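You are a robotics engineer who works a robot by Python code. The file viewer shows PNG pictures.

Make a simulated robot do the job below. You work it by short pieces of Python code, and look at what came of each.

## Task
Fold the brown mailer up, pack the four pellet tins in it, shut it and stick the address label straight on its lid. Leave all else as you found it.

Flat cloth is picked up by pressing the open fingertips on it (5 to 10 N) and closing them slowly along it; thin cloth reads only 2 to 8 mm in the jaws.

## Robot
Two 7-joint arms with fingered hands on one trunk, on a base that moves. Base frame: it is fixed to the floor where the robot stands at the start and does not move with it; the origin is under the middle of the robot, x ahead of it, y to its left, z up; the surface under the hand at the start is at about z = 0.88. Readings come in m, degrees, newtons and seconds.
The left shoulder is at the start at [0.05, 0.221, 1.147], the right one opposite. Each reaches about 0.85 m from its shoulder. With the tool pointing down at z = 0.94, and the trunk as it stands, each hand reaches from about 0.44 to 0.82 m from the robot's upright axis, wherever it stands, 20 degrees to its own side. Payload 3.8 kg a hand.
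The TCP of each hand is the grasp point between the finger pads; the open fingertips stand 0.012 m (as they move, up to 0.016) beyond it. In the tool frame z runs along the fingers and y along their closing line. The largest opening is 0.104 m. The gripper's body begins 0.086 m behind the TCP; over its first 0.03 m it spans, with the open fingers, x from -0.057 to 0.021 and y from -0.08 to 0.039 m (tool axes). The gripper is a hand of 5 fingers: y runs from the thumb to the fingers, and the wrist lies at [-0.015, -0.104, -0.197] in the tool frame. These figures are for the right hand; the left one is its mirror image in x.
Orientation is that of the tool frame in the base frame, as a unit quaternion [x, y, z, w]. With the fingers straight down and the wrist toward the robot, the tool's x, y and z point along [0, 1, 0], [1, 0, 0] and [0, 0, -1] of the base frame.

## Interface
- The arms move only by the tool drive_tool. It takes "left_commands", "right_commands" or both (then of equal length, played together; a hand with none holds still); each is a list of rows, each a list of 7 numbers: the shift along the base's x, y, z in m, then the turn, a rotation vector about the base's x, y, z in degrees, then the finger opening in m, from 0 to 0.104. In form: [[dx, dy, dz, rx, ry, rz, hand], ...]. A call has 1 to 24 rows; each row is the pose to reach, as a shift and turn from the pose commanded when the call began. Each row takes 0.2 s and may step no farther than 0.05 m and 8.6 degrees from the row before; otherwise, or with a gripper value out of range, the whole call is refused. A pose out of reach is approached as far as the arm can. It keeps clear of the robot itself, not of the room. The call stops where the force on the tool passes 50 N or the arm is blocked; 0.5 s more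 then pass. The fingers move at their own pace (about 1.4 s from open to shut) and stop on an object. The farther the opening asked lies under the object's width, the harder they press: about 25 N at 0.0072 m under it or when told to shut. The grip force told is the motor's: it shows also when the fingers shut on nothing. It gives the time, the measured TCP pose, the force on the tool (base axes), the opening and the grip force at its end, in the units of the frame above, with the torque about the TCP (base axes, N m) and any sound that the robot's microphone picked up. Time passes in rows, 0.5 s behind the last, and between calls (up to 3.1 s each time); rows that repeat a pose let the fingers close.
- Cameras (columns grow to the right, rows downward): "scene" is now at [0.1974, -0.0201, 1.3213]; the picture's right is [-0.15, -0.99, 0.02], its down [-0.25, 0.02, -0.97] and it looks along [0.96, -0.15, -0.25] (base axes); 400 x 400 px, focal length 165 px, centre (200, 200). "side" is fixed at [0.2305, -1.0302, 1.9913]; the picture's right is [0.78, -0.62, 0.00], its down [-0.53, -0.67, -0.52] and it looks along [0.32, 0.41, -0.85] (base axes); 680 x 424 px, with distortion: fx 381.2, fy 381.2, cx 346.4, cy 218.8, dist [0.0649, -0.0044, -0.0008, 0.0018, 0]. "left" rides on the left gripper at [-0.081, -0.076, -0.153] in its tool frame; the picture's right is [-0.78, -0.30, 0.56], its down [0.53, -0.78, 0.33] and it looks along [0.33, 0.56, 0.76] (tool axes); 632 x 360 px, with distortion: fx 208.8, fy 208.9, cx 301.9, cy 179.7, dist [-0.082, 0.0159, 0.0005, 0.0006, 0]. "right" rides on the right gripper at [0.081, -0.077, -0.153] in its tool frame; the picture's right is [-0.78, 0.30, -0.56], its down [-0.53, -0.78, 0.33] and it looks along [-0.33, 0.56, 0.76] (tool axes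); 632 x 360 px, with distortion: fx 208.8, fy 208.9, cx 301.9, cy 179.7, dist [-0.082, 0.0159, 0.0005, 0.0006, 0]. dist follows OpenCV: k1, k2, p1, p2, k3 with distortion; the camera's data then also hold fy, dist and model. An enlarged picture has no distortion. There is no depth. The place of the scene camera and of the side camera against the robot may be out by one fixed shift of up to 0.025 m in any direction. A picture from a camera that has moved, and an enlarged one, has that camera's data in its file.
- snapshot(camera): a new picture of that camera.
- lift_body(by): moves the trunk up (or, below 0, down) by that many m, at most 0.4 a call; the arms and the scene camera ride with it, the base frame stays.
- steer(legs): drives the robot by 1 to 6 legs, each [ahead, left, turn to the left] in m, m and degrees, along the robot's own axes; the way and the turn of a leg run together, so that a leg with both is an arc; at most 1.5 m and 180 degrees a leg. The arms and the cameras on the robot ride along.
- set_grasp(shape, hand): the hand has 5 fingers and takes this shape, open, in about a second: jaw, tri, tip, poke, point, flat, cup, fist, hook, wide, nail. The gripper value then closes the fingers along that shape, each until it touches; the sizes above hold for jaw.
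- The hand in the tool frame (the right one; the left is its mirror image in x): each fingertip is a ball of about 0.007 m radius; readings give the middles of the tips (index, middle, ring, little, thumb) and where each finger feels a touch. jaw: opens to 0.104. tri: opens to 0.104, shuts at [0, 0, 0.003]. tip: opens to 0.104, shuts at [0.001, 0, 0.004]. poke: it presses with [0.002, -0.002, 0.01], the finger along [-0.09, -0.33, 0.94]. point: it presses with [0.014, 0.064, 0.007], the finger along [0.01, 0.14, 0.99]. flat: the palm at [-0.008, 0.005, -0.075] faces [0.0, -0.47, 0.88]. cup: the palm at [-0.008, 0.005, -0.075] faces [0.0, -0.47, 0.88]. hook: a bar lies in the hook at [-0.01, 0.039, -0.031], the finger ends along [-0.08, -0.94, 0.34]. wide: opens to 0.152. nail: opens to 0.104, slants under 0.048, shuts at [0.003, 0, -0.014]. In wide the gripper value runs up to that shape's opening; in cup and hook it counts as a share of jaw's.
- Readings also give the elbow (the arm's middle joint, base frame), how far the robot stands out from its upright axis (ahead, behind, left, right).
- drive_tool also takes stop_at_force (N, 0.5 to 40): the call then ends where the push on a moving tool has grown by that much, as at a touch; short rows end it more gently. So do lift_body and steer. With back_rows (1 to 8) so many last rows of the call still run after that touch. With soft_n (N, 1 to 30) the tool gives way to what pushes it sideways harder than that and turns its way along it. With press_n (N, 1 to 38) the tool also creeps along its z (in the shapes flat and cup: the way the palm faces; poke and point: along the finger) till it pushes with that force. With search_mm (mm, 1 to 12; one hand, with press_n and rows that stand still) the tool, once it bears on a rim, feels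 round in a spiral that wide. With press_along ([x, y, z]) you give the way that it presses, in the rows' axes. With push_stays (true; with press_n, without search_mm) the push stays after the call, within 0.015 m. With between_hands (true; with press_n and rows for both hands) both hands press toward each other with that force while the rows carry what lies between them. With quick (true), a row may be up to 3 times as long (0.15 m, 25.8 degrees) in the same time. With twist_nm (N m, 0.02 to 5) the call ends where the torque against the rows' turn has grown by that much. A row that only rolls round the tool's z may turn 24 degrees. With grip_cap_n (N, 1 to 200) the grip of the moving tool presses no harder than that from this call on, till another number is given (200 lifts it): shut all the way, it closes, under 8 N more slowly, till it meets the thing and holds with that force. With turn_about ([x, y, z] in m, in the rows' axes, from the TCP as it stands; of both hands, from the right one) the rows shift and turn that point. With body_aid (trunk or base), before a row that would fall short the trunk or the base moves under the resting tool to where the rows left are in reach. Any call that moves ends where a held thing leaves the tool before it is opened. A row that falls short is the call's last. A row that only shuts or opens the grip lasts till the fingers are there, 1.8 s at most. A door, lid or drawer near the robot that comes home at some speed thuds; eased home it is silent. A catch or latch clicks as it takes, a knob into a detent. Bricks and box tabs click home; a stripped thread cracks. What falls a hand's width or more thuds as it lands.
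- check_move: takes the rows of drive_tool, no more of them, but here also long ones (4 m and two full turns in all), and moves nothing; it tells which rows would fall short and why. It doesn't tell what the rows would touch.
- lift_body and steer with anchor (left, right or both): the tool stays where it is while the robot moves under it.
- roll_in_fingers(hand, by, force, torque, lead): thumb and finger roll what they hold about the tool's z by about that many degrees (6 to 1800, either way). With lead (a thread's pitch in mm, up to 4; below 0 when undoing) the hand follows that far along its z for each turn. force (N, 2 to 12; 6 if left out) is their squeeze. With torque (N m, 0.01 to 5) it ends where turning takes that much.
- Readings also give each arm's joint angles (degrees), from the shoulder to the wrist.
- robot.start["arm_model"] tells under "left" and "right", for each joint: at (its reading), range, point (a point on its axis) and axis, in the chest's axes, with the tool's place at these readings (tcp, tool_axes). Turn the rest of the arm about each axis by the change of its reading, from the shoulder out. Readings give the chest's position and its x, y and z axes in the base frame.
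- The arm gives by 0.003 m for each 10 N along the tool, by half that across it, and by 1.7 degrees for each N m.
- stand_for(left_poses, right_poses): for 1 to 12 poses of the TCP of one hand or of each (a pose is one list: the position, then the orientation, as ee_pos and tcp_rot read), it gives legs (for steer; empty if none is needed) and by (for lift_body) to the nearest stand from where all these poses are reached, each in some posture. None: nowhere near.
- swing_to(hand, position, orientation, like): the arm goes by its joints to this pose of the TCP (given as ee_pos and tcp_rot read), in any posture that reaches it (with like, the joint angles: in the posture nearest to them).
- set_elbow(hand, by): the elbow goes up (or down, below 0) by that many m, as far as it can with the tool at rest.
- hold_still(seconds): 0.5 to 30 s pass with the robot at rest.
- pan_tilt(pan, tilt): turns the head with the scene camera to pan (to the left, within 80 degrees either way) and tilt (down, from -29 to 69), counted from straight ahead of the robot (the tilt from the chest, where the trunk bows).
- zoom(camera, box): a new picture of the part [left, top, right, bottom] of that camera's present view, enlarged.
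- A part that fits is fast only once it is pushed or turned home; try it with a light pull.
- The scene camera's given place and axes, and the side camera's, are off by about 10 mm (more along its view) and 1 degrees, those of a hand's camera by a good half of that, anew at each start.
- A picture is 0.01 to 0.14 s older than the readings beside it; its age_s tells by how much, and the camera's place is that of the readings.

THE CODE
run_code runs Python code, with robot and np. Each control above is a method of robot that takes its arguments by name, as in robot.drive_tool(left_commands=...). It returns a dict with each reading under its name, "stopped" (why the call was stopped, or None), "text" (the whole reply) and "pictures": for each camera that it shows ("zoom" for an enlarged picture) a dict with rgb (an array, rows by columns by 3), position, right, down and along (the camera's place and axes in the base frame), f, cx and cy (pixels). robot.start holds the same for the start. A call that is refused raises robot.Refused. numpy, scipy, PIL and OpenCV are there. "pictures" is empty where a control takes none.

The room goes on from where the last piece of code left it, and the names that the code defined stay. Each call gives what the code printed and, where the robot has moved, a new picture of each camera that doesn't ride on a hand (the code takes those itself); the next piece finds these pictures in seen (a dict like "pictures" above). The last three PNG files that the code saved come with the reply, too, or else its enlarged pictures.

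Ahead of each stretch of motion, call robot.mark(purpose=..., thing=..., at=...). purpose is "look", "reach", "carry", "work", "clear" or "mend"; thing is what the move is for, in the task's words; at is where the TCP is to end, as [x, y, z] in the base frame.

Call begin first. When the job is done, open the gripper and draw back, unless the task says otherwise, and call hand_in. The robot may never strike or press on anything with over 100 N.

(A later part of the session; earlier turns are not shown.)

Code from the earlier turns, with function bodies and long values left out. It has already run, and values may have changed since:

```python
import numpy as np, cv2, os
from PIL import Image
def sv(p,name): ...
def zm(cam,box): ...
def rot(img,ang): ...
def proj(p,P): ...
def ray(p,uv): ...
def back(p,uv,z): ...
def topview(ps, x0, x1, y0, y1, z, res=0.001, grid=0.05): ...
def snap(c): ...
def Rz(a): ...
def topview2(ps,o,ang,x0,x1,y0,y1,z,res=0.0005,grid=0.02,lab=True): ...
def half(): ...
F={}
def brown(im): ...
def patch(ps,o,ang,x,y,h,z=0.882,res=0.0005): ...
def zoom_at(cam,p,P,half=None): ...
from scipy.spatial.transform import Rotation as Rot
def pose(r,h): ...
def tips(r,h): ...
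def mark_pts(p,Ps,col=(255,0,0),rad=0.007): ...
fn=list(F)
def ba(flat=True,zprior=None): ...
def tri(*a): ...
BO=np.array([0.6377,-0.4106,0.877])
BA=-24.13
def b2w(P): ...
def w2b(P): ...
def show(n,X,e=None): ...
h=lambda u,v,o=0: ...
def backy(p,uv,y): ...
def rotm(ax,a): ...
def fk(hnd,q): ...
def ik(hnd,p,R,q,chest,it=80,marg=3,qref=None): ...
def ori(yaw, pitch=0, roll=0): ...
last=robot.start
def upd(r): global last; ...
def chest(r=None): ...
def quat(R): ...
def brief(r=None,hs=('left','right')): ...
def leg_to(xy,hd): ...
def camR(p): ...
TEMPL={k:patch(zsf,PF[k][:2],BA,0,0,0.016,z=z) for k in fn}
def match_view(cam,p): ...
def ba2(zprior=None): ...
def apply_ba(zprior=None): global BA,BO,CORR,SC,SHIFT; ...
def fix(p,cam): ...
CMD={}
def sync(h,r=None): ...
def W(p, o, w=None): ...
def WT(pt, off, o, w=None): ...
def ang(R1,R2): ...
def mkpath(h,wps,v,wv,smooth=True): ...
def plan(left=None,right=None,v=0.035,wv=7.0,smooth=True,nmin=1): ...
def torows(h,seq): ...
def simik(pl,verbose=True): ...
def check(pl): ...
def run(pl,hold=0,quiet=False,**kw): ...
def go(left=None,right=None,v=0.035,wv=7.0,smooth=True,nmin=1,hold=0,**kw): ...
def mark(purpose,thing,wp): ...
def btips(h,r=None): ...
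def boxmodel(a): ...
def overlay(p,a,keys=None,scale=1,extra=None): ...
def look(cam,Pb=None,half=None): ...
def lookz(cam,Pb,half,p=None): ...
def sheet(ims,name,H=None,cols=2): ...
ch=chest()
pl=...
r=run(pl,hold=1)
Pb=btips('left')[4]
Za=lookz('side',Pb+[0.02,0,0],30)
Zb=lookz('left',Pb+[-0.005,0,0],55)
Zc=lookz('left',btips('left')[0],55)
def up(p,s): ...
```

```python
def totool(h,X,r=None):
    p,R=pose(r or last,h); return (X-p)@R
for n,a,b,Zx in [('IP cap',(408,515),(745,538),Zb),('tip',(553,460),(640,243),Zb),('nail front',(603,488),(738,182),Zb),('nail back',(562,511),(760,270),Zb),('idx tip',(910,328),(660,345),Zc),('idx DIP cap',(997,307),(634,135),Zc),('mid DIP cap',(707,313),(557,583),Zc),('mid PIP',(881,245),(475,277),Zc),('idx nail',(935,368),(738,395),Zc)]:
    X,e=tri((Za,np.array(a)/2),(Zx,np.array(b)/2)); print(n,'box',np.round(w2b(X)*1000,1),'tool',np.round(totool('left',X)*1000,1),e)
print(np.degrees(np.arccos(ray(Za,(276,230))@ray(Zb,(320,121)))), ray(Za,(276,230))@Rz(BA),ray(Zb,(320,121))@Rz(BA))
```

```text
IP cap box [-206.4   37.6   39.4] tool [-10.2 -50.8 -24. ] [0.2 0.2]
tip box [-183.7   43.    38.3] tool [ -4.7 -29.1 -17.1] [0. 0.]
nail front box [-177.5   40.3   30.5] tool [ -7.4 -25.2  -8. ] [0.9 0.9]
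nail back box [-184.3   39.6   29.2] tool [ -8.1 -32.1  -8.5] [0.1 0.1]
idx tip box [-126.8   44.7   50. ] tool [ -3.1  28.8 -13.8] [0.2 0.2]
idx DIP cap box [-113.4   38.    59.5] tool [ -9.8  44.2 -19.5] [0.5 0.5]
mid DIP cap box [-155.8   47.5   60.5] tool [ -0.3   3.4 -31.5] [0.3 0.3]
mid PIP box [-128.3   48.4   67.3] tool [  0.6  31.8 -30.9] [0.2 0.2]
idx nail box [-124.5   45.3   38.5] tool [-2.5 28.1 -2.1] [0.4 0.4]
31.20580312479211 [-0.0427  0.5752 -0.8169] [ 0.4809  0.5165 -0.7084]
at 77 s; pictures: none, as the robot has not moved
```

```python
mark('work','brown mailer',b2w([0.025,-0.07,0.012]))
r=go(right=[W((0.025,-0.07,0.0145),(75,0))],nmin=1,hold=5,press_n=8,push_stays=True)
print(r['right_fingertips']);print(btips('right'));print(r['right_torque'])
```

```text
resync right [ 1.1  0.2 -0.5] 0.2
t 78.2 stopped: None
right box [ 26.1 -69.8  14. ] F(box) [-1.1 -1.   7.4] w 0.0743 gf 0.1 nail q [54.8, 30.3, -53.8, 77.7, 79.8, -66.7, -44.0]
  > left_mean force: [-0.12, -0.02, -0.22]
  > right_mean force: [-0.65, -0.75, 8.27]
  > right_still pressing with: 8
  > right_touch: [[0.003, 0.0491, 0.0109], -, -, -, [0.0029, -0.0514, 0.0114]]
  > right joints allow a turn about the tool's z of: [140.0, -60.0]
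[[0.0003, 0.0441, 0.0033], [-0.0082, -0.004, -0.0472], [-0.0247, -0.0069, -0.0545], [-0.0375, -0.0081, -0.0626], [0.0003, -0.046, 0.0034]]
[[ 0.0371 -0.0271  0.0109]
 [ 0.033  -0.0759  0.0612]
 [ 0.0482 -0.0829  0.0686]
 [ 0.0602 -0.0873  0.0767]
 [ 0.0141 -0.1142  0.0105]]
[0.12, -0.06, 0.06]
at 78 s; pictures: scene, side
```

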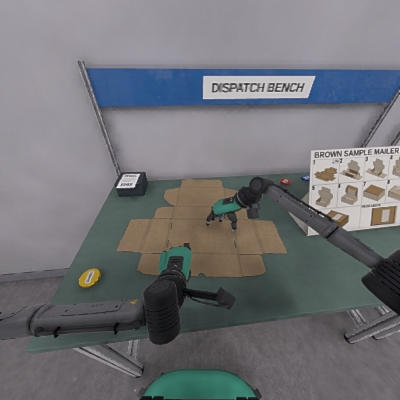

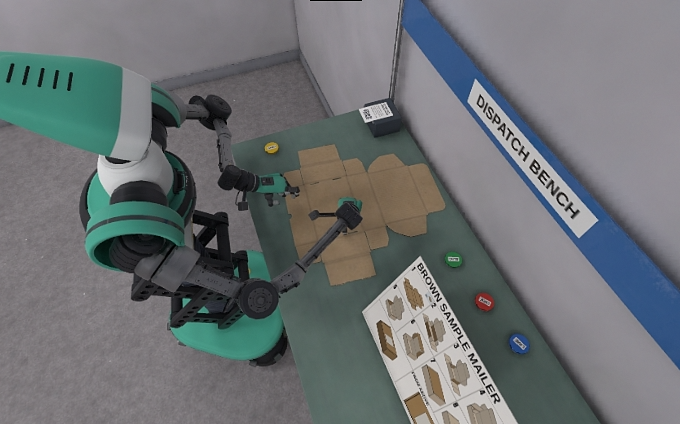

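```python
TH=np.array([-0.0011,-0.0302,-0.0146]) # thumb tip in nail shape, w=0.045 (left)
def touch(h,r=None):
    r=r or last; t=r.get(h+'_touch')
    if t is None: return None
    p,R=pose(r,h); return [None if (x is None or isinstance(x,str)) else np.round(w2b(p+R@np.array(x))*1000,1).tolist() for x in t]
print(last.get('right_touch'))
mark('reach','front wall of the mailer',WT((-0.170,0.05,0.01),TH,(0,6)))
r=go(left=[WT((-0.170,0.05,0.013),TH,(0,6))],v=0.012,quiet=True)
r=go(left=[WT((-0.170,0.05,0.0115),TH,(0,6))],hold=5,press_n=3,press_along=[0,0,-1])
print(r['left_fingertips']);print(btips('left')[[0,4]]);print(touch('left'))
Pb=btips('left')[4]
sheet([lookz('side',Pb+[0.02,0,0],30),lookz('left',Pb,55)],'a.png',H=480)
```

```text
[[0.003, 0.0491, 0.0109], None, None, None, [0.0029, -0.0514, 0.0114]]
  resync left [-0.9 -2.  -3.8] 0.3
t 81.1 stopped: None
left box [-139.3   49.1   -3.7] F(box) [ 0.7 -0.6  3.9] w 0.0443 gf 0.1 nail q [42.7, 39.0, -77.1, 128.5, 4.6, -89.6, 79.7]
  > left_mean force: [0.31, 0.02, 2.24]
  > left_touch: [-, -, -, -, [0.0033, -0.0328, -0.0065]]
  > right_mean force: [-1.78, -1.87, 7.41]
  > right_still pressing with: 8
  > right_touch: [[0.0034, 0.0431, 0.0117], -, -, -, [0.0037, -0.0491, 0.0115]]
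  > left joints allow a turn about the tool's z of: [260.0, -60.0]
[[-0.0011, 0.0291, -0.0139], [0.0092, -0.0034, -0.0471], [0.0256, -0.0066, -0.0548], [0.0367, -0.0074, -0.0623], [-0.0011, -0.0302, -0.0146]]
[[-0.1117  0.048   0.0131]
 [-0.1708  0.048   0.0079]]
[None, None, None, None, [-172.6, 52.4, -0.4]]
at 81 s; pictures: scene, side, a.png
```

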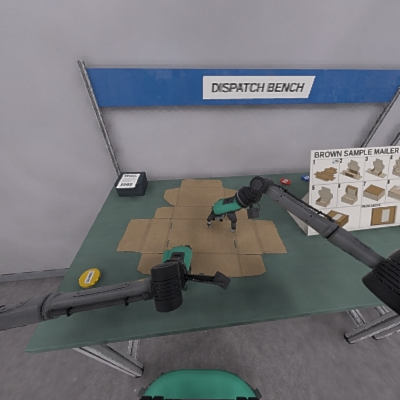

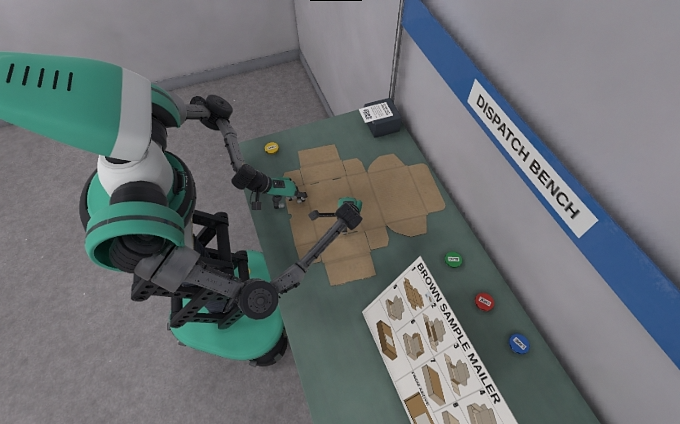

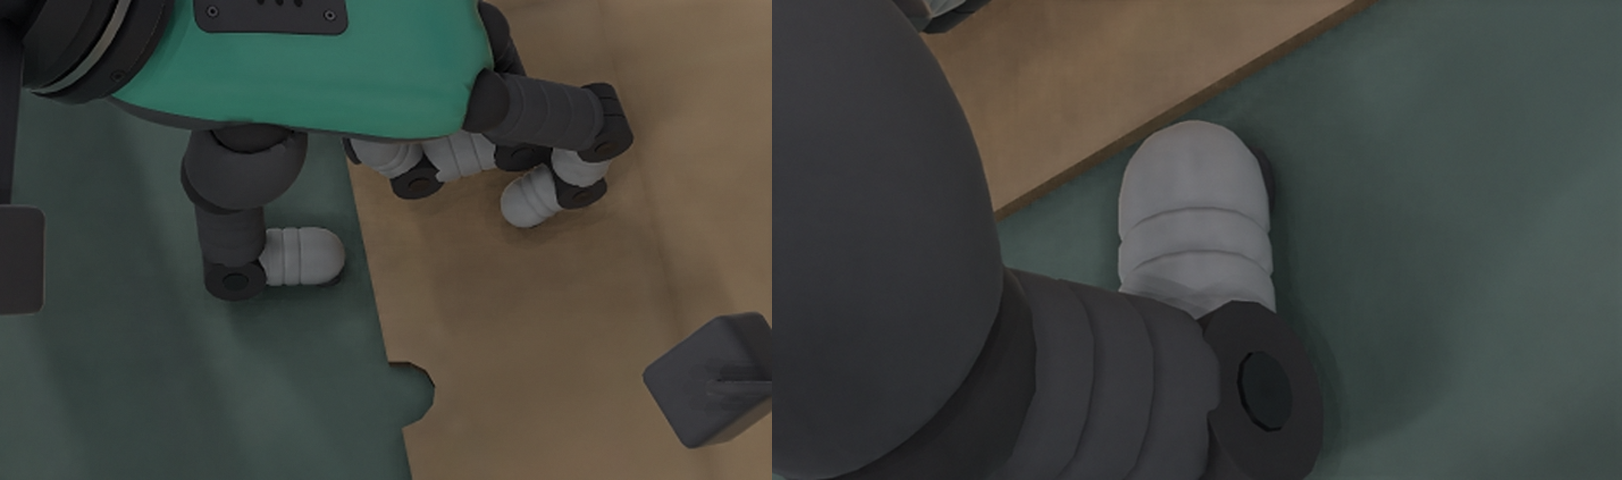

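```python
def rel(h,d,dR=None,w=None,about=None):
    p,R,w0=CMD[h]; d=Rz(BA)@np.array(d,float)
    if dR is None: return [p+d,R,w]
    Q=Rot.from_rotvec(Rz(BA)@np.radians(dR)).as_matrix(); off=np.zeros(3) if about is None else np.array(about)
    return [p+R@off+d-Q@R@off,Q@R,w]
mark('work','front wall of the mailer',rel('left',(0.009,0,0)))
r=go(left=[rel('left',(0.009,0,0))],v=0.002,hold=2,press_n=3,press_along=[0,0,-1])
print(r['left_fingertips']);print(btips('left')[[0,4]]);print(touch('left'))
Pb=btips('left')[4]
sheet([lookz('side',Pb+[0.02,0,0],30),lookz('left',Pb,55)],'a.png',H=480)
```

```text
resync left [-0.5 -0.2  1.6] 0.1
t 82.9 stopped: None
left box [-130.8   48.9   -2.1] F(box) [-1.  -1.6  2.5] w 0.045 gf 0.0 nail q [43.1, 38.6, -76.4, 127.2, 5.3, -88.8, 79.1]
  > left_mean force: [-1.4, 0.11, 1.9]
  > left_touch: [-, -, -, -, [0.0023, -0.0309, -0.0069]]
  > right_mean force: [-1.6, -1.29, 7.17]
  > right_still pressing with: 8
  > right_touch: [[0.0027, 0.0423, 0.0122], -, -, -, [0.0045, -0.0491, 0.0122]]
  > left joints allow a turn about the tool's z of: [260.0, -60.0]
[[-0.0011, 0.0291, -0.0139], [0.0092, -0.0034, -0.0471], [0.0256, -0.0066, -0.0548], [0.0367, -0.0074, -0.0623], [-0.0006, -0.0303, -0.0148]]
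[[-0.1032  0.0478  0.0147]
 [-0.1624  0.0483  0.0096]]
[None, None, None, None, [-162.2, 51.2, 1.7]]
at 83 s; pictures: scene, side, a.png
```

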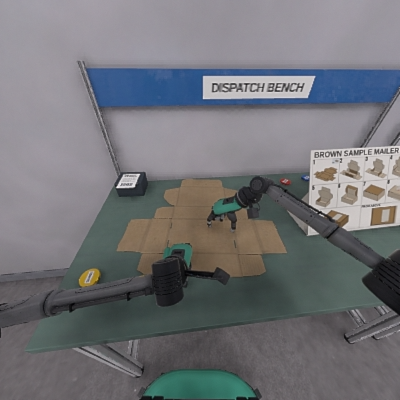

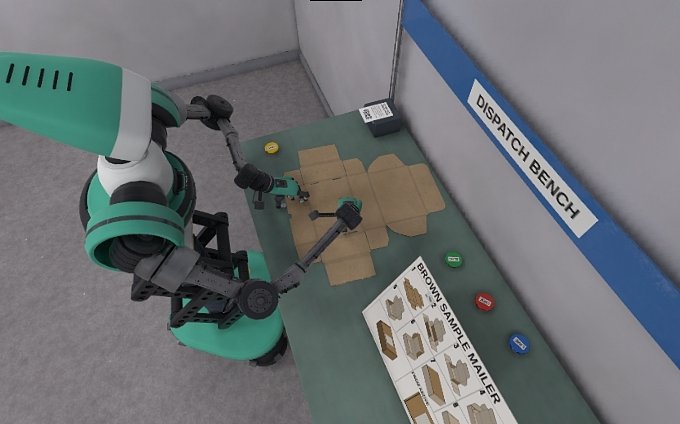

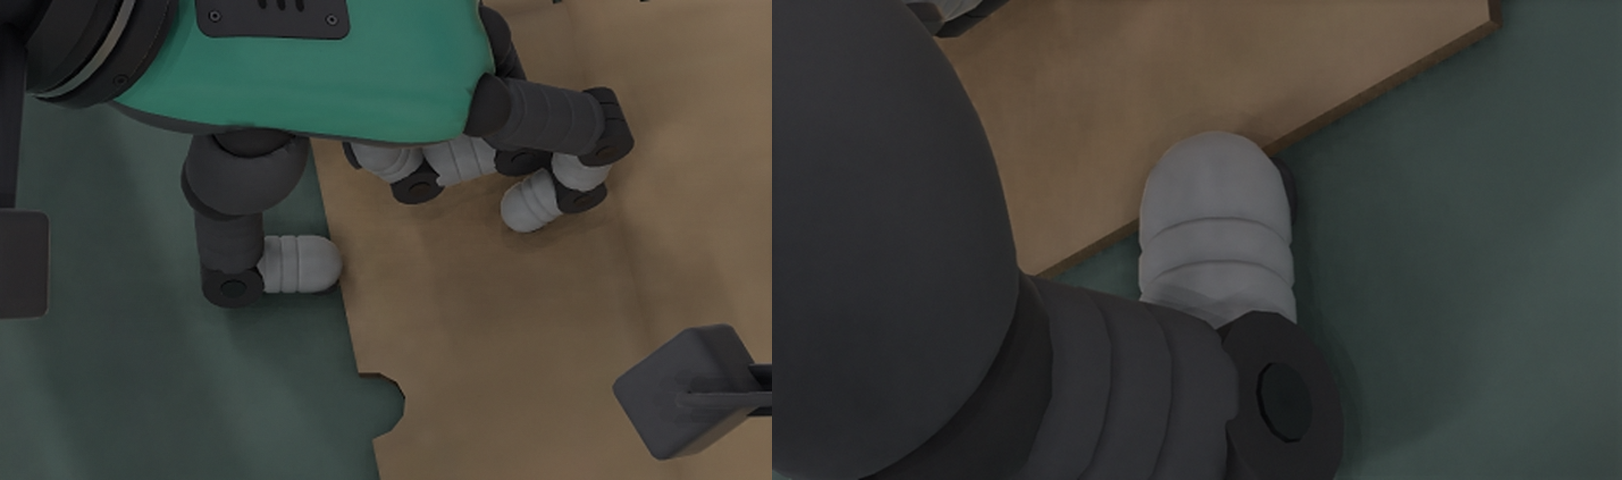

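```python
r=go(left=[rel('left',(0.004,0,-0.0005))],v=0.0015,hold=3,press_n=3,press_along=[0,0,-1])
print(r['left_fingertips']);print(btips('left')[[0,4]]);print(touch('left'))
Pb=btips('left')[4]
sheet([lookz('side',Pb+[0.02,0,0],30),lookz('left',Pb,55),overlay(lookz('scene',(-0.15,-0.05,0),40),{}),overlay(lookz('right',(-0.15,0,0),80),{})],'a.png',H=480)
```

```text
resync left [-0.5  0.5 -0.6] 0.3
t 84.7 stopped: None
left box [-127.3   49.4   -3.2] F(box) [-4.6  0.8  2.8] w 0.0449 gf 0.0 nail q [43.3, 38.6, -76.2, 126.8, 5.7, -88.5, 78.7]
  > left_mean force: [-3.62, 2.5, 2.87]
  > left_touch: [-, -, -, -, [0.0028, -0.0283, -0.0071]]
  > right_mean force: [-0.31, -1.65, 8.1]
  > right_still pressing with: 8
  > right_touch: [[0.0019, 0.0447, 0.0124], -, -, -, [0.0033, -0.0478, 0.0127]]
  > left joints allow a turn about the tool's z of: [260.0, -40.0]
[[-0.0011, 0.0291, -0.0139], [0.0092, -0.0034, -0.0471], [0.0256, -0.0066, -0.0548], [0.0367, -0.0074, -0.0623], [-0.0006, -0.0298, -0.0148]]
[[-0.0997  0.0483  0.0135]
 [-0.1584  0.0487  0.0086]]
[None, None, None, None, [-156.1, 52.2, 1.1]]
at 85 s; pictures: scene, side, a.png
```

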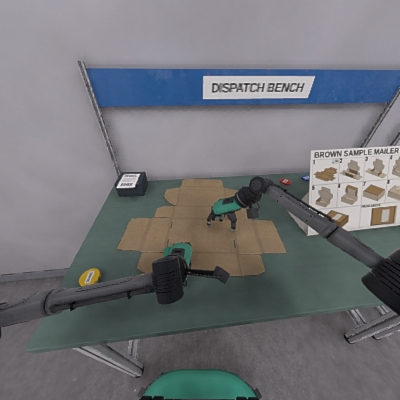

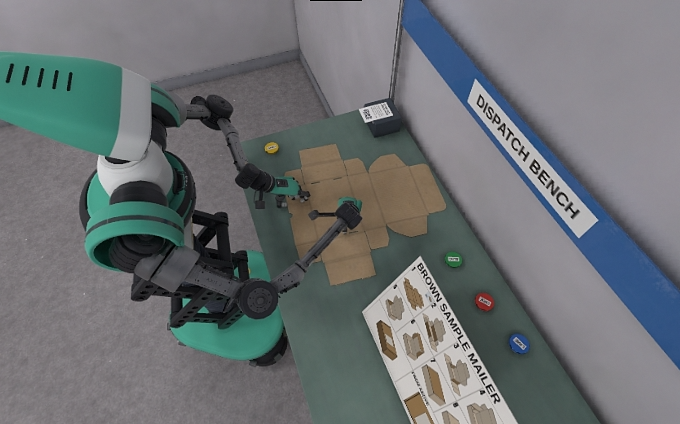

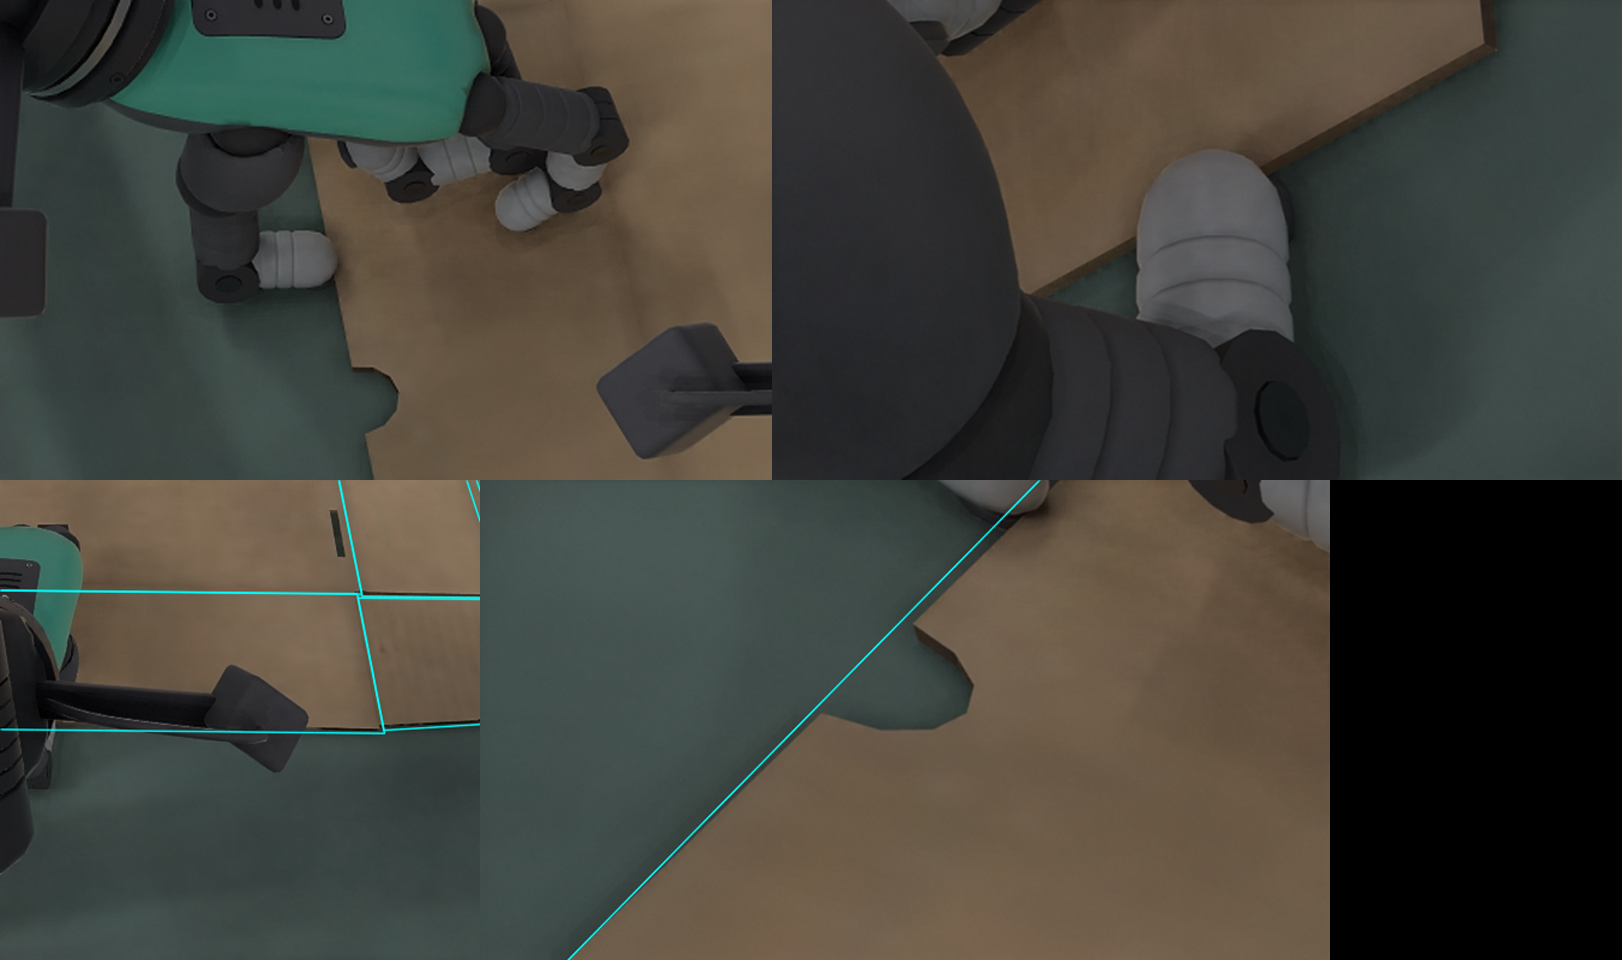

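```python
mark('work','front wall of the mailer',rel('left',(0.001,0,0.014)))
r=go(left=[rel('left',(0.001,0,0.013),(0,-4,0),about=TH)],v=0.002,hold=1,press_n=2.5,press_along=(Rz(BA)@[1,0,0]).tolist())
print(r['left_fingertips']);print(btips('left')[[0,4]]);print(touch('left'))
Pb=btips('left')[4]
sheet([lookz('side',Pb+[0.02,0,0],30),lookz('left',Pb,55),overlay(lookz('scene',(-0.15,-0.05,0),40),{}),overlay(lookz('right',(-0.15,0,0),80),{})],'a.png',H=480)
```

```text
resync left [ 1.  -0.4 -0.6] 0.4
t 87.0 stopped: None
left box [-124.6   49.    11.4] F(box) [-0.1  0.3  0.4] w 0.0445 gf 0.1 nail q [43.3, 39.0, -76.8, 128.8, 1.2, -89.3, 79.5]
  > right_still pressing with: 8
  > right_touch: [[0.0027, 0.0447, 0.0124], -, -, -, [0.0041, -0.047, 0.0108]]
  > left joints allow a turn about the tool's z of: [260.0, -60.0]
[[-0.0011, 0.0291, -0.0139], [0.0092, -0.0034, -0.0471], [0.0256, -0.0066, -0.0548], [0.0367, -0.0074, -0.0623], [-0.0015, -0.0299, -0.0149]]
[[-0.0983  0.0478  0.0302]
 [-0.1566  0.0475  0.0209]]
None
at 87 s; pictures: scene, side, a.png
```

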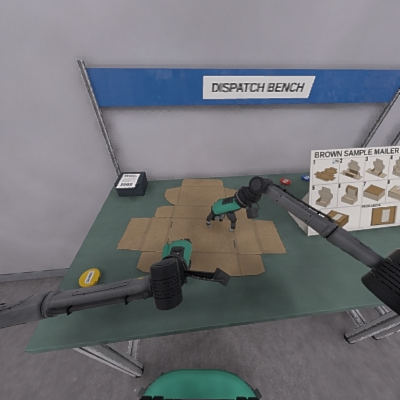

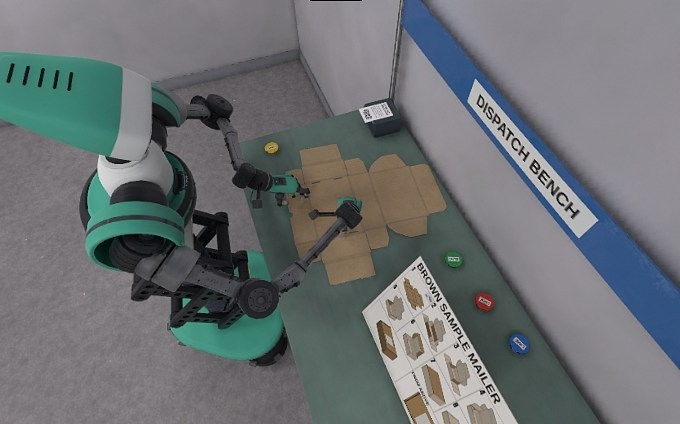

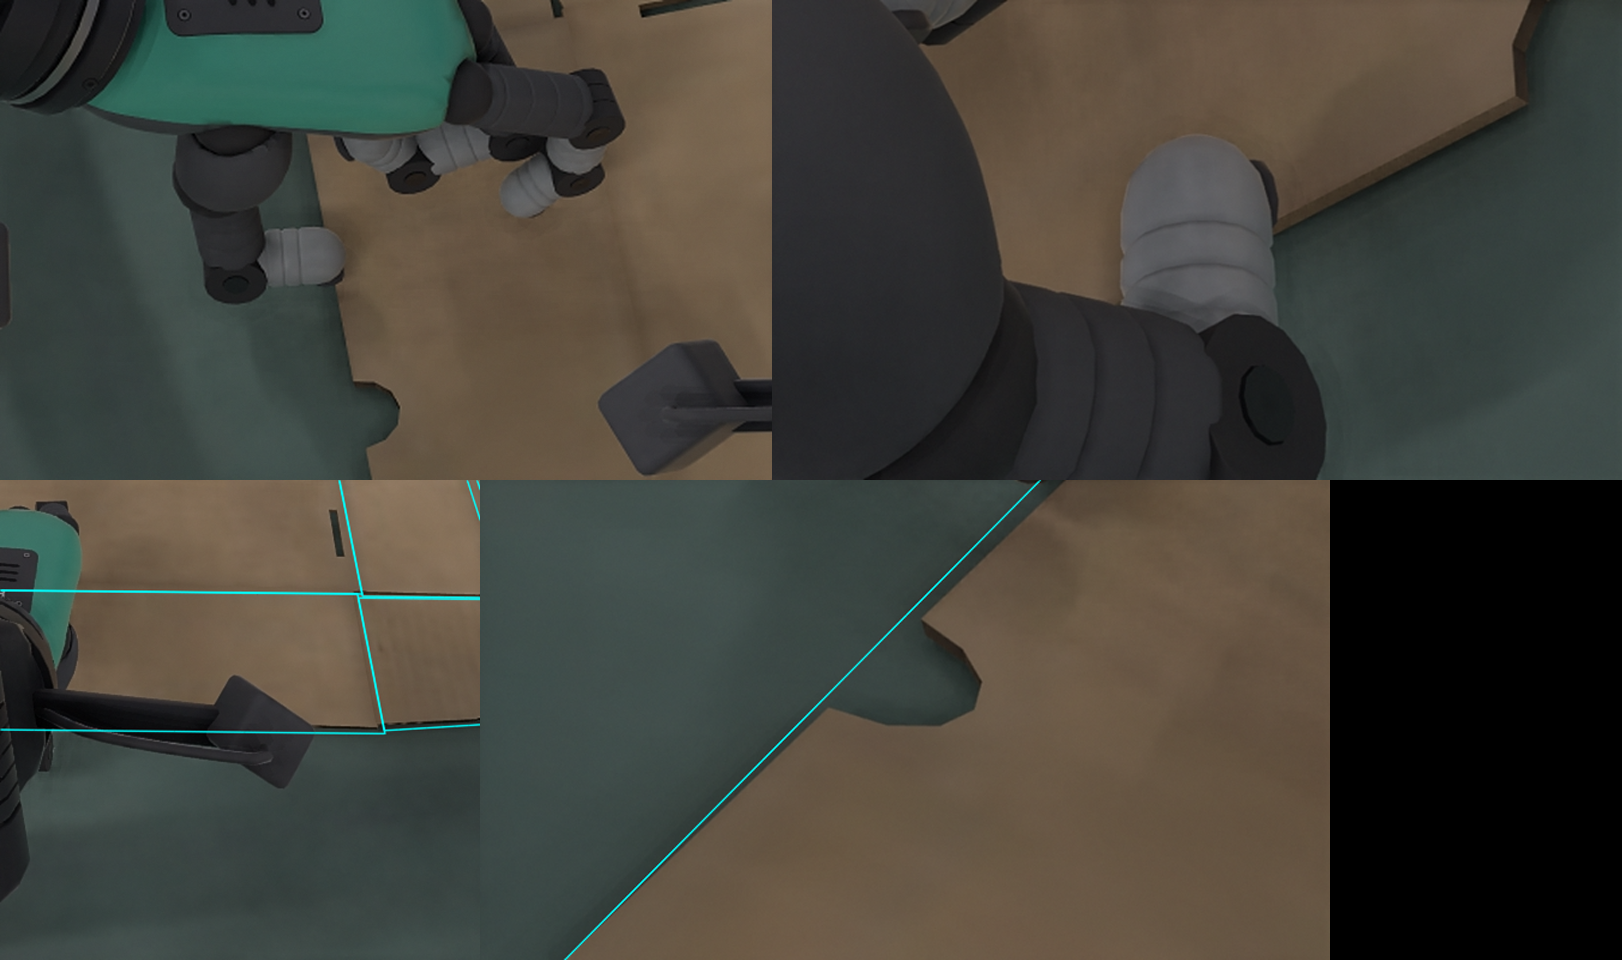

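```python
def track(cams_=('side','scene','left','right'),keys=None,rng=0.015,verbose=True,thr=0.9):
    out={}
    for cam in cams_:
        pf=fix(snap(cam),cam)
        for k in (keys or fn):
            Pk=b2w(np.r_[np.array(F[k])*SC/1000,0.002])
            if (Pk-pf['position'])@pf['along']<0.03: continue
            zc_=zoom_at(cam,pf,Pk)
            if zc_ is None: continue
            zc_=fix(zc_,cam); I=patch([zc_],Pk[:2],BA,0,0,0.016+rng,z=Pk[2])
            if (I.sum(-1)==0).mean()>0.3: continue
            r=cv2.matchTemplate(brown(I),brown(TEMPL[k]),cv2.TM_CCOEFF_NORMED); _,mx,_,loc=cv2.minMaxLoc(r); n0=round(rng/0.0005)
            if mx>(thr-0.08 if 'slot' in k else thr):
                out[(cam,k)]=(np.array([-(loc[1]-n0),-(loc[0]-n0)])*0.5,pf)
    if verbose:
        for k in (keys or fn): print(k,{c:out[(c,k)][0].tolist() for c in cams_ if (c,k) in out})
    return out
T1=track(keys=['iwAL','iwBL','iwAR','iwBR','earBL','earFL','earFR','notch','lidcL','lidcR','slot2L'])
```

```text
iwAL {'side': [7.5, 1.0], 'scene': [8.0, 0.5], 'right': [6.0, -0.5]}
iwBL {'side': [6.5, 3.0], 'scene': [5.5, 3.0]}
iwAR {'side': [0.5, 0.0], 'scene': [1.5, -0.5]}
iwBR {'side': [0.0, 1.5], 'scene': [-0.5, 1.5]}
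earBL {'side': [6.0, -1.0], 'scene': [6.5, -1.5], 'right': [5.0, -2.0]}
earFL {'scene': [7.0, 4.0], 'left': [9.0, 6.5]}
earFR {'scene': [3.0, 2.5]}
notch {'side': [3.5, 5.0], 'left': [5.5, 4.5], 'right': [3.0, 5.0]}
lidcL {'side': [4.5, -4.0], 'scene': [4.0, -4.5], 'left': [8.0, -5.5]}
lidcR {'side': [1.5, -4.0], 'scene': [1.0, -4.0]}
slot2L {'side': [5.0, 2.5]}
at 87 s; pictures: 313_zoom.png, 314_zoom.png, 315_zoom.png
```

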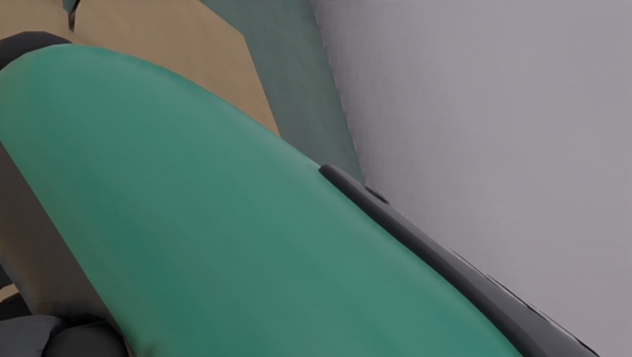

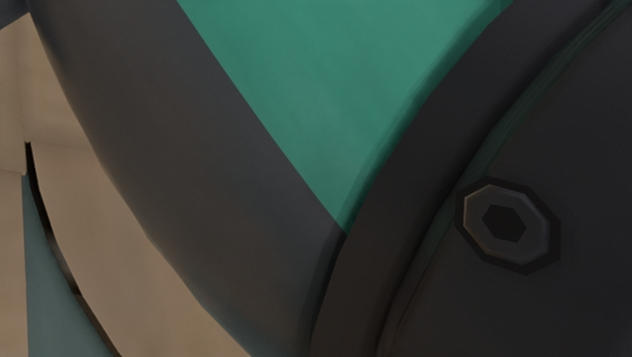

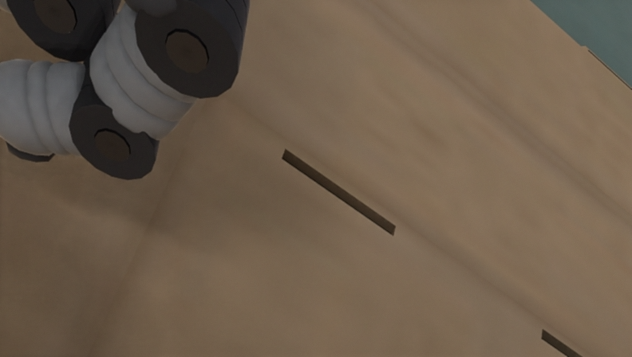

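```python
def refit(T,keys,cams_=('side','scene','right','left')):
    global BO,BA
    a=[];b=[]
    for (cam,k),(d,_) in T.items():
        if k in keys and cam in cams_:
            m=np.array(F[k])*SC/1000;a.append(m[0]+1j*m[1]);b.append(m[0]+d[0]/1000+1j*(m[1]+d[1]/1000))
    a=np.array(a);b=np.array(b);th=np.angle(((b-b.mean())*np.conj(a-a.mean())).sum());t=b.mean()-np.exp(1j*th)*a.mean()
    print('shift',round(t.real*1000,1),round(t.imag*1000,1),'turn',round(np.degrees(th),2),'rms',round(np.sqrt((abs(np.exp(1j*th)*a+t-b)**2).mean())*1000,1))
    BO=b2w([t.real,t.imag,0]);BA+=float(np.degrees(th))
refit(T1,['iwAL','iwBL','iwAR','iwBR','earBL','lidcL','lidcR','slot2L'],('side','scene','right'))
mark('mend','front wall of the mailer',WT((-0.165,0.045,0.009),TH,(0,6)))
r=go(left=[WT((-0.168,0.045,0.017),TH,(0,7)),WT((-0.168,0.045,0.0092),TH,(0,6))],v=0.006,quiet=True)
r=go(left=[WT((-0.160,0.045,0.0092),TH,(0,6))],v=0.002,stop_at_force=2.0)
print(btips('left')[[0,4]]);print(touch('left'))
Pb=btips('left')[4]
sheet([lookz('side',Pb+[0.02,0,0],30),lookz('left',Pb,55)],'a.png',H=480)
```

```text
shift 3.3 0.8 turn -0.75 rms 1.2
  resync left [-2.  -1.8  1.4] 0.3
t 89.6 stopped: stopped in row 4 (left hand): the force on the tool changed by as much as was asked; the commanded pose now lies on the row's line, as far along as the tool got
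left box [-130.4   44.3   -0.8] F(box) [ 0.2 -0.8 -0.5] w 0.0444 gf 0.1 nail q [42.7, 38.8, -75.6, 127.0, 5.4, -87.7, 78.0]
  > right_still pressing with: 8
  > right_touch: [[0.003, 0.0464, 0.0112], -, -, -, [0.0031, -0.0479, 0.011]]
  > left joints allow a turn about the tool's z of: [260.0, -40.0]
  > stopped in row 4 (left hand): the force on the tool changed by as much as was asked; the commanded pose now lies on the row's line, as far along as the tool got
[[-0.1029  0.0432  0.0161]
 [-0.1617  0.0429  0.011 ]]
None
at 90 s; pictures: scene, side, a.png
```

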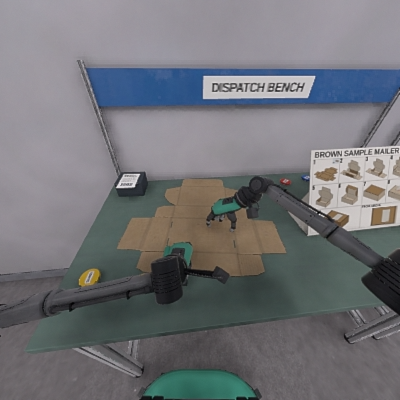

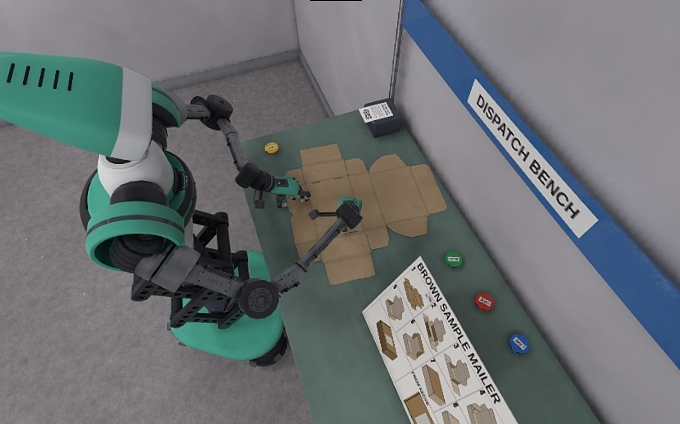

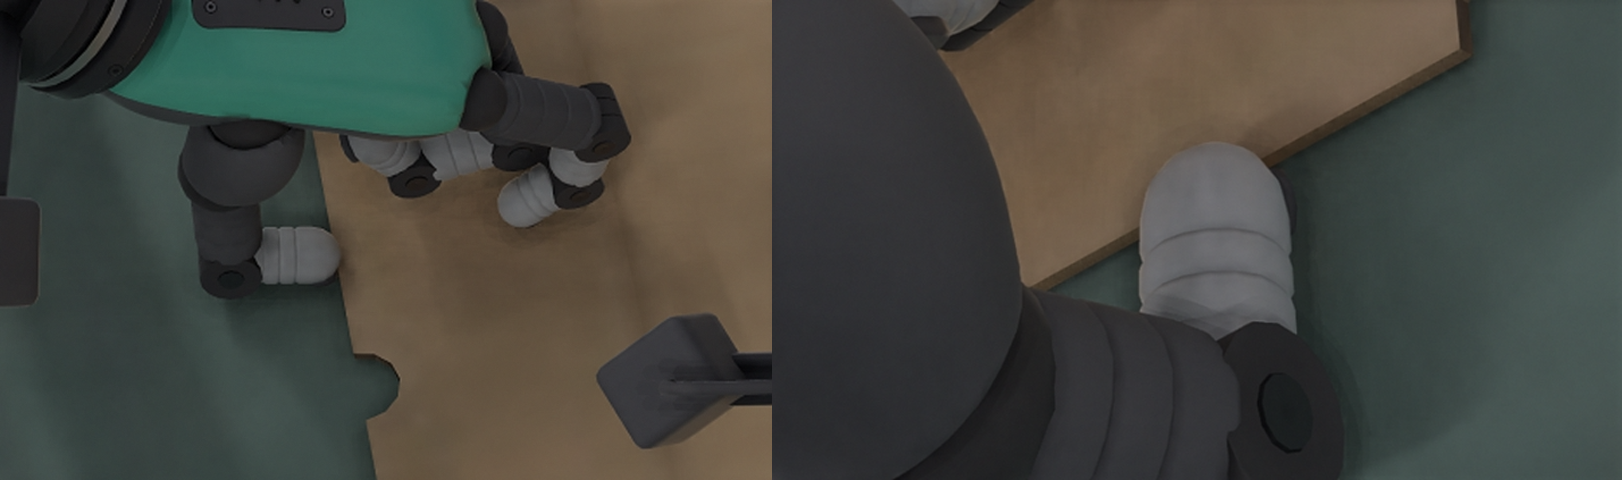

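```python
r=go(left=[rel('left',(0,0,-0.0005))],hold=3,press_n=2,press_along=[0,0,-1],quiet=True);print(btips('left')[4],touch('left'),r['left_wrist_force'])
prof=[(1.8,0,0),(3.3,3,2),(5,7,6),(6.8,12,11),(9,18,17),(12,25,22),(16,32,26)]
wps=[rel('left',(x/1000,0,z_/1000),(0,-ph,0),about=TH) for x,z_,ph in prof]
mark('work','front wall of the mailer',wps[-1])
pl=plan(left=wps,v=0.003,wv=3);print(simik(pl))
r=run(pl)
print(btips('left')[[0,4]]);print(touch('left'))
Pb=btips('left')[4]
sheet([lookz('side',Pb+[0.02,0,0],30),lookz('left',Pb,55),overlay(lookz('scene',(-0.13,-0.10,0),40),{'f':25}),overlay(lookz('right',(-0.15,0,0),120),{'f':25})],'a.png',H=480)
```

```text
resync left [-1.2  1.3 -1.2] 0.2
[-0.1628  0.0442  0.0094] [None, None, None, None, [-162.9, 48.7, 1.5]] [0.9, -0.8, 3.1]
left 18 rows; worst 0.0002 q end [ 41.  41. -85. 131. -27. -87.  86.] elbow [-0.35  0.39  0.16] wrist [-0.31  0.06  0.16]
{'left': np.float64(0.00017181528863642538)}
t 94.5 stopped: None
left box [-112.3   46.    43.4] F(box) [-1.1 -0.1 -0.5] w 0.0442 gf 0.0 nail q [40.8, 41.1, -84.1, 130.9, -27.7, -86.5, 85.8]
  > right_still pressing with: 8
  > right_touch: [[0.0029, 0.0489, 0.0119], -, -, -, [0.0027, -0.0489, 0.0111]]
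  > left joints allow a turn about the tool's z of: [330.0, -90.0]
[[-0.0949  0.0448  0.0706]
 [-0.1456  0.0447  0.0403]]
None
at 95 s; pictures: scene, side, a.png
```

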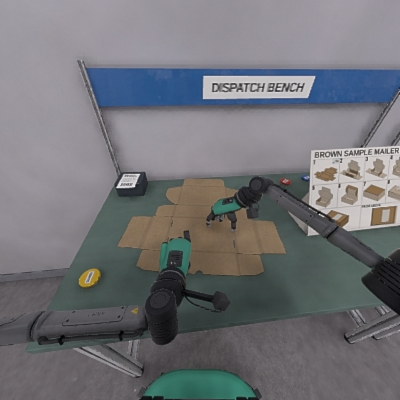

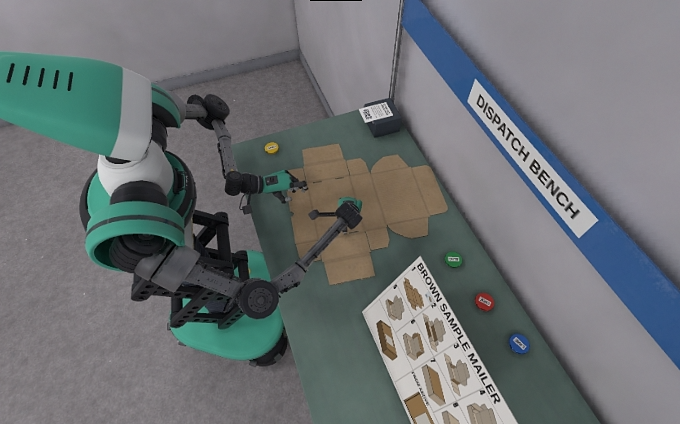

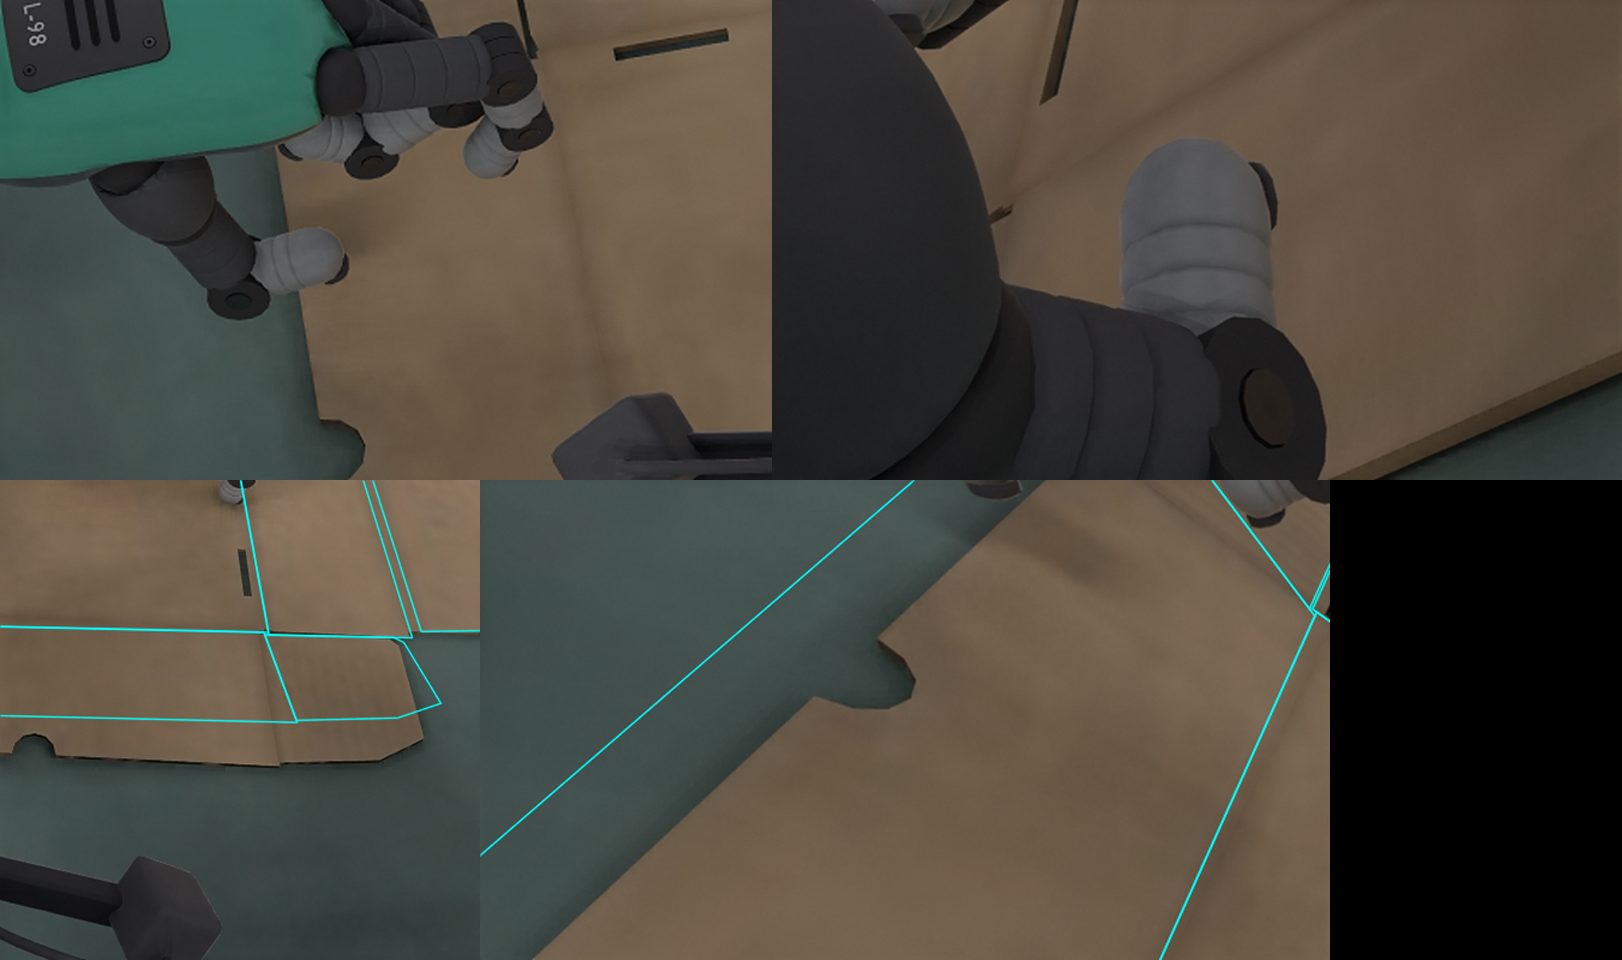

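```python
KB=['iwAL','iwBL','iwAR','iwBR','earBL','earBR','lidcL','lidcR','slot2L','slot1L','dustL','dustR']
T1=track(('side','scene'),keys=KB,verbose=False);refit(T1,KB)
T2=track(keys=['earFL','earFR','notch','iwBL','iwBR','slot2L'])
sheet([lookz('scene',(-0.15,-0.02,0),20),lookz('scene',(-0.15,-0.15,0),20),lookz('scene',(-0.13,0.15,0),20),lookz('left',(-0.156,0.01,0),53)],'a.png',H=480)
```

```text
shift 3.5 0.4 turn -1.25 rms 1.1
earFL {'scene': [1.0, 1.0], 'left': [5.0, 5.5]}
earFR {'scene': [2.0, 0.0]}
notch {'side': [0.5, 2.0], 'scene': [1.0, 1.5], 'left': [3.0, 2.5], 'right': [-0.5, 1.5]}
iwBL {'side': [-1.0, 1.5], 'scene': [-1.5, 1.0], 'left': [0.5, 4.0]}
iwBR {'side': [0.5, 0.0], 'scene': [0.0, -0.5]}
slot2L {'side': [0.0, 1.0]}
at 95 s; pictures: a.png
```

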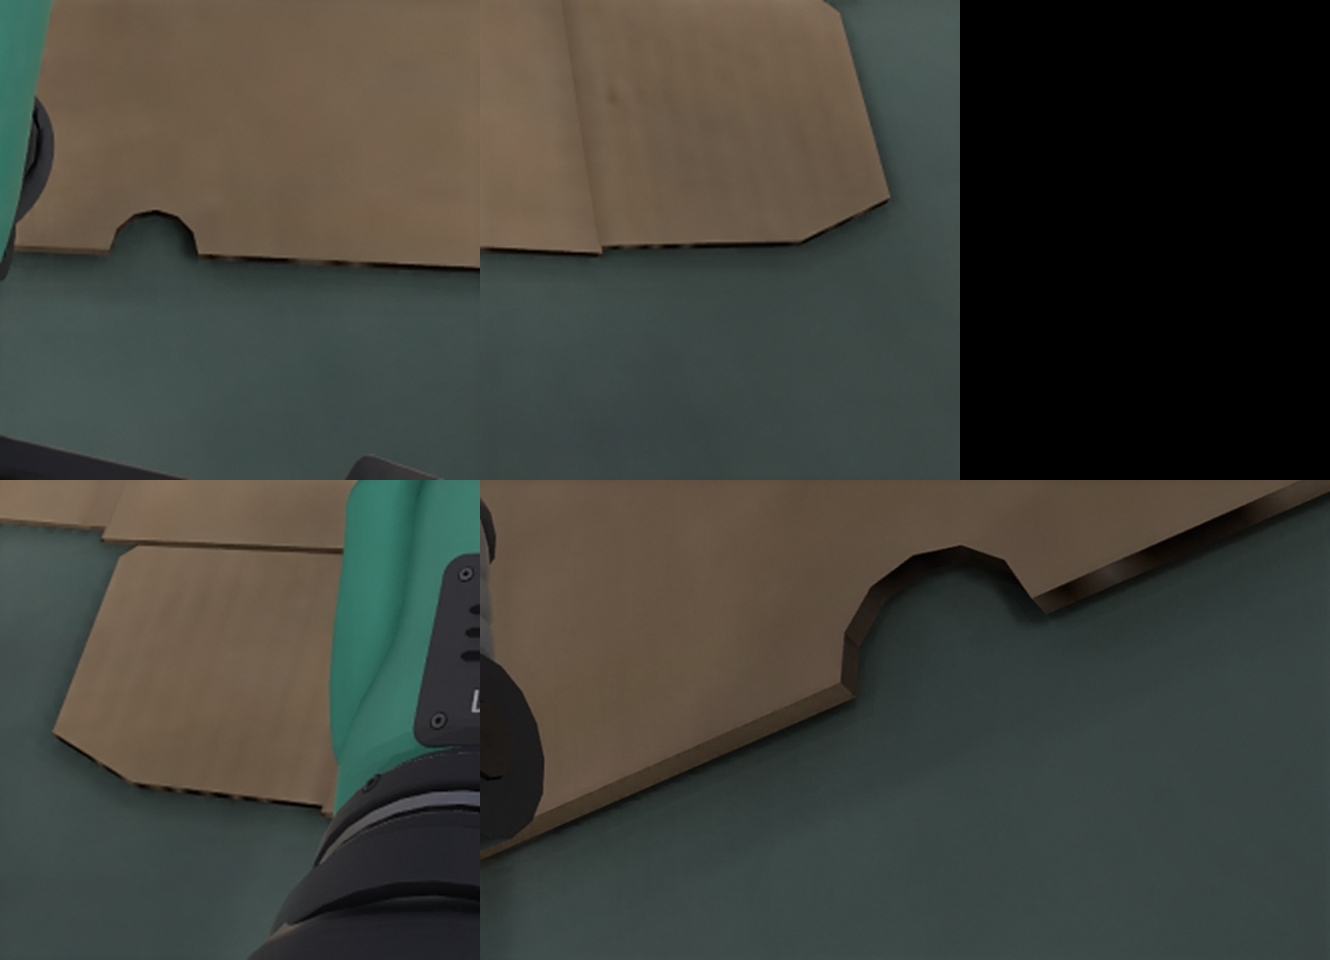

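```python
mark('mend','front wall of the mailer',WT((-0.165,0.03,0.009),TH,(0,6)))
r=go(right=[list(CMD['right'])],hold=4,press_n=22,push_stays=True,quiet=True)
r=go(left=[WT((-0.167,0.034,0.024),TH,(0,15)),WT((-0.167,0.03,0.0105),TH,(0,6))],v=0.012,quiet=True)
r=go(left=[rel('left',(0,0,-0.0005))],hold=3,press_n=2,press_along=[0,0,-1],quiet=True);print(btips('left')[4],touch('left'),r['left_wrist_force'])
FX=(Rz(BA)@[1,0,0]).tolist()
r=go(left=[rel('left',(0.004,0,0))],v=0.002,hold=4,press_n=7,press_along=FX)
print(btips('left')[[0,4]],r['left_fingertips'][4]);print(touch('left'))
Pb=btips('left')[4]
sheet([lookz('side',Pb+[0.02,0,0],30),lookz('left',Pb,55)],'a.png',H=480)
```

```text
resync right [-0.9  2.6  1. ] 0.4
  resync left [ 1.   0.7 -2. ] 0.3
[-0.1658  0.0303  0.0082] [None, None, None, None, [-168.2, 35.4, 0.2]] [-1.0, -0.6, 2.8]
  resync left [ 1.  -0.8  0.3] 0.3
t 100.5 stopped: None
left box [-129.5   31.    -3.1] F(box) [-5.1  0.9  3.1] w 0.0467 gf 0.1 nail q [42.5, 36.4, -74.8, 124.6, 5.5, -86.9, 76.1]
  > left_mean force: [-4.05, 2.14, 4.91]
  > left_touch: [-, -, -, -, [0.002, -0.0307, -0.0071]]
  > right_mean force: [0.97, -0.48, 20.72]
  > right_still pressing with: 22
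  > right_touch: [[0.0026, 0.0479, 0.0112], -, -, -, [0.0032, -0.05, 0.0103]]
  > left joints allow a turn about the tool's z of: [250.0, -40.0]
[[-0.1021  0.0299  0.0139]
 [-0.163   0.0306  0.0079]] [-0.0005, -0.0321, -0.0144]
[None, None, None, None, [-160.8, 33.1, 0.8]]
at 101 s; pictures: scene, side, a.png
```

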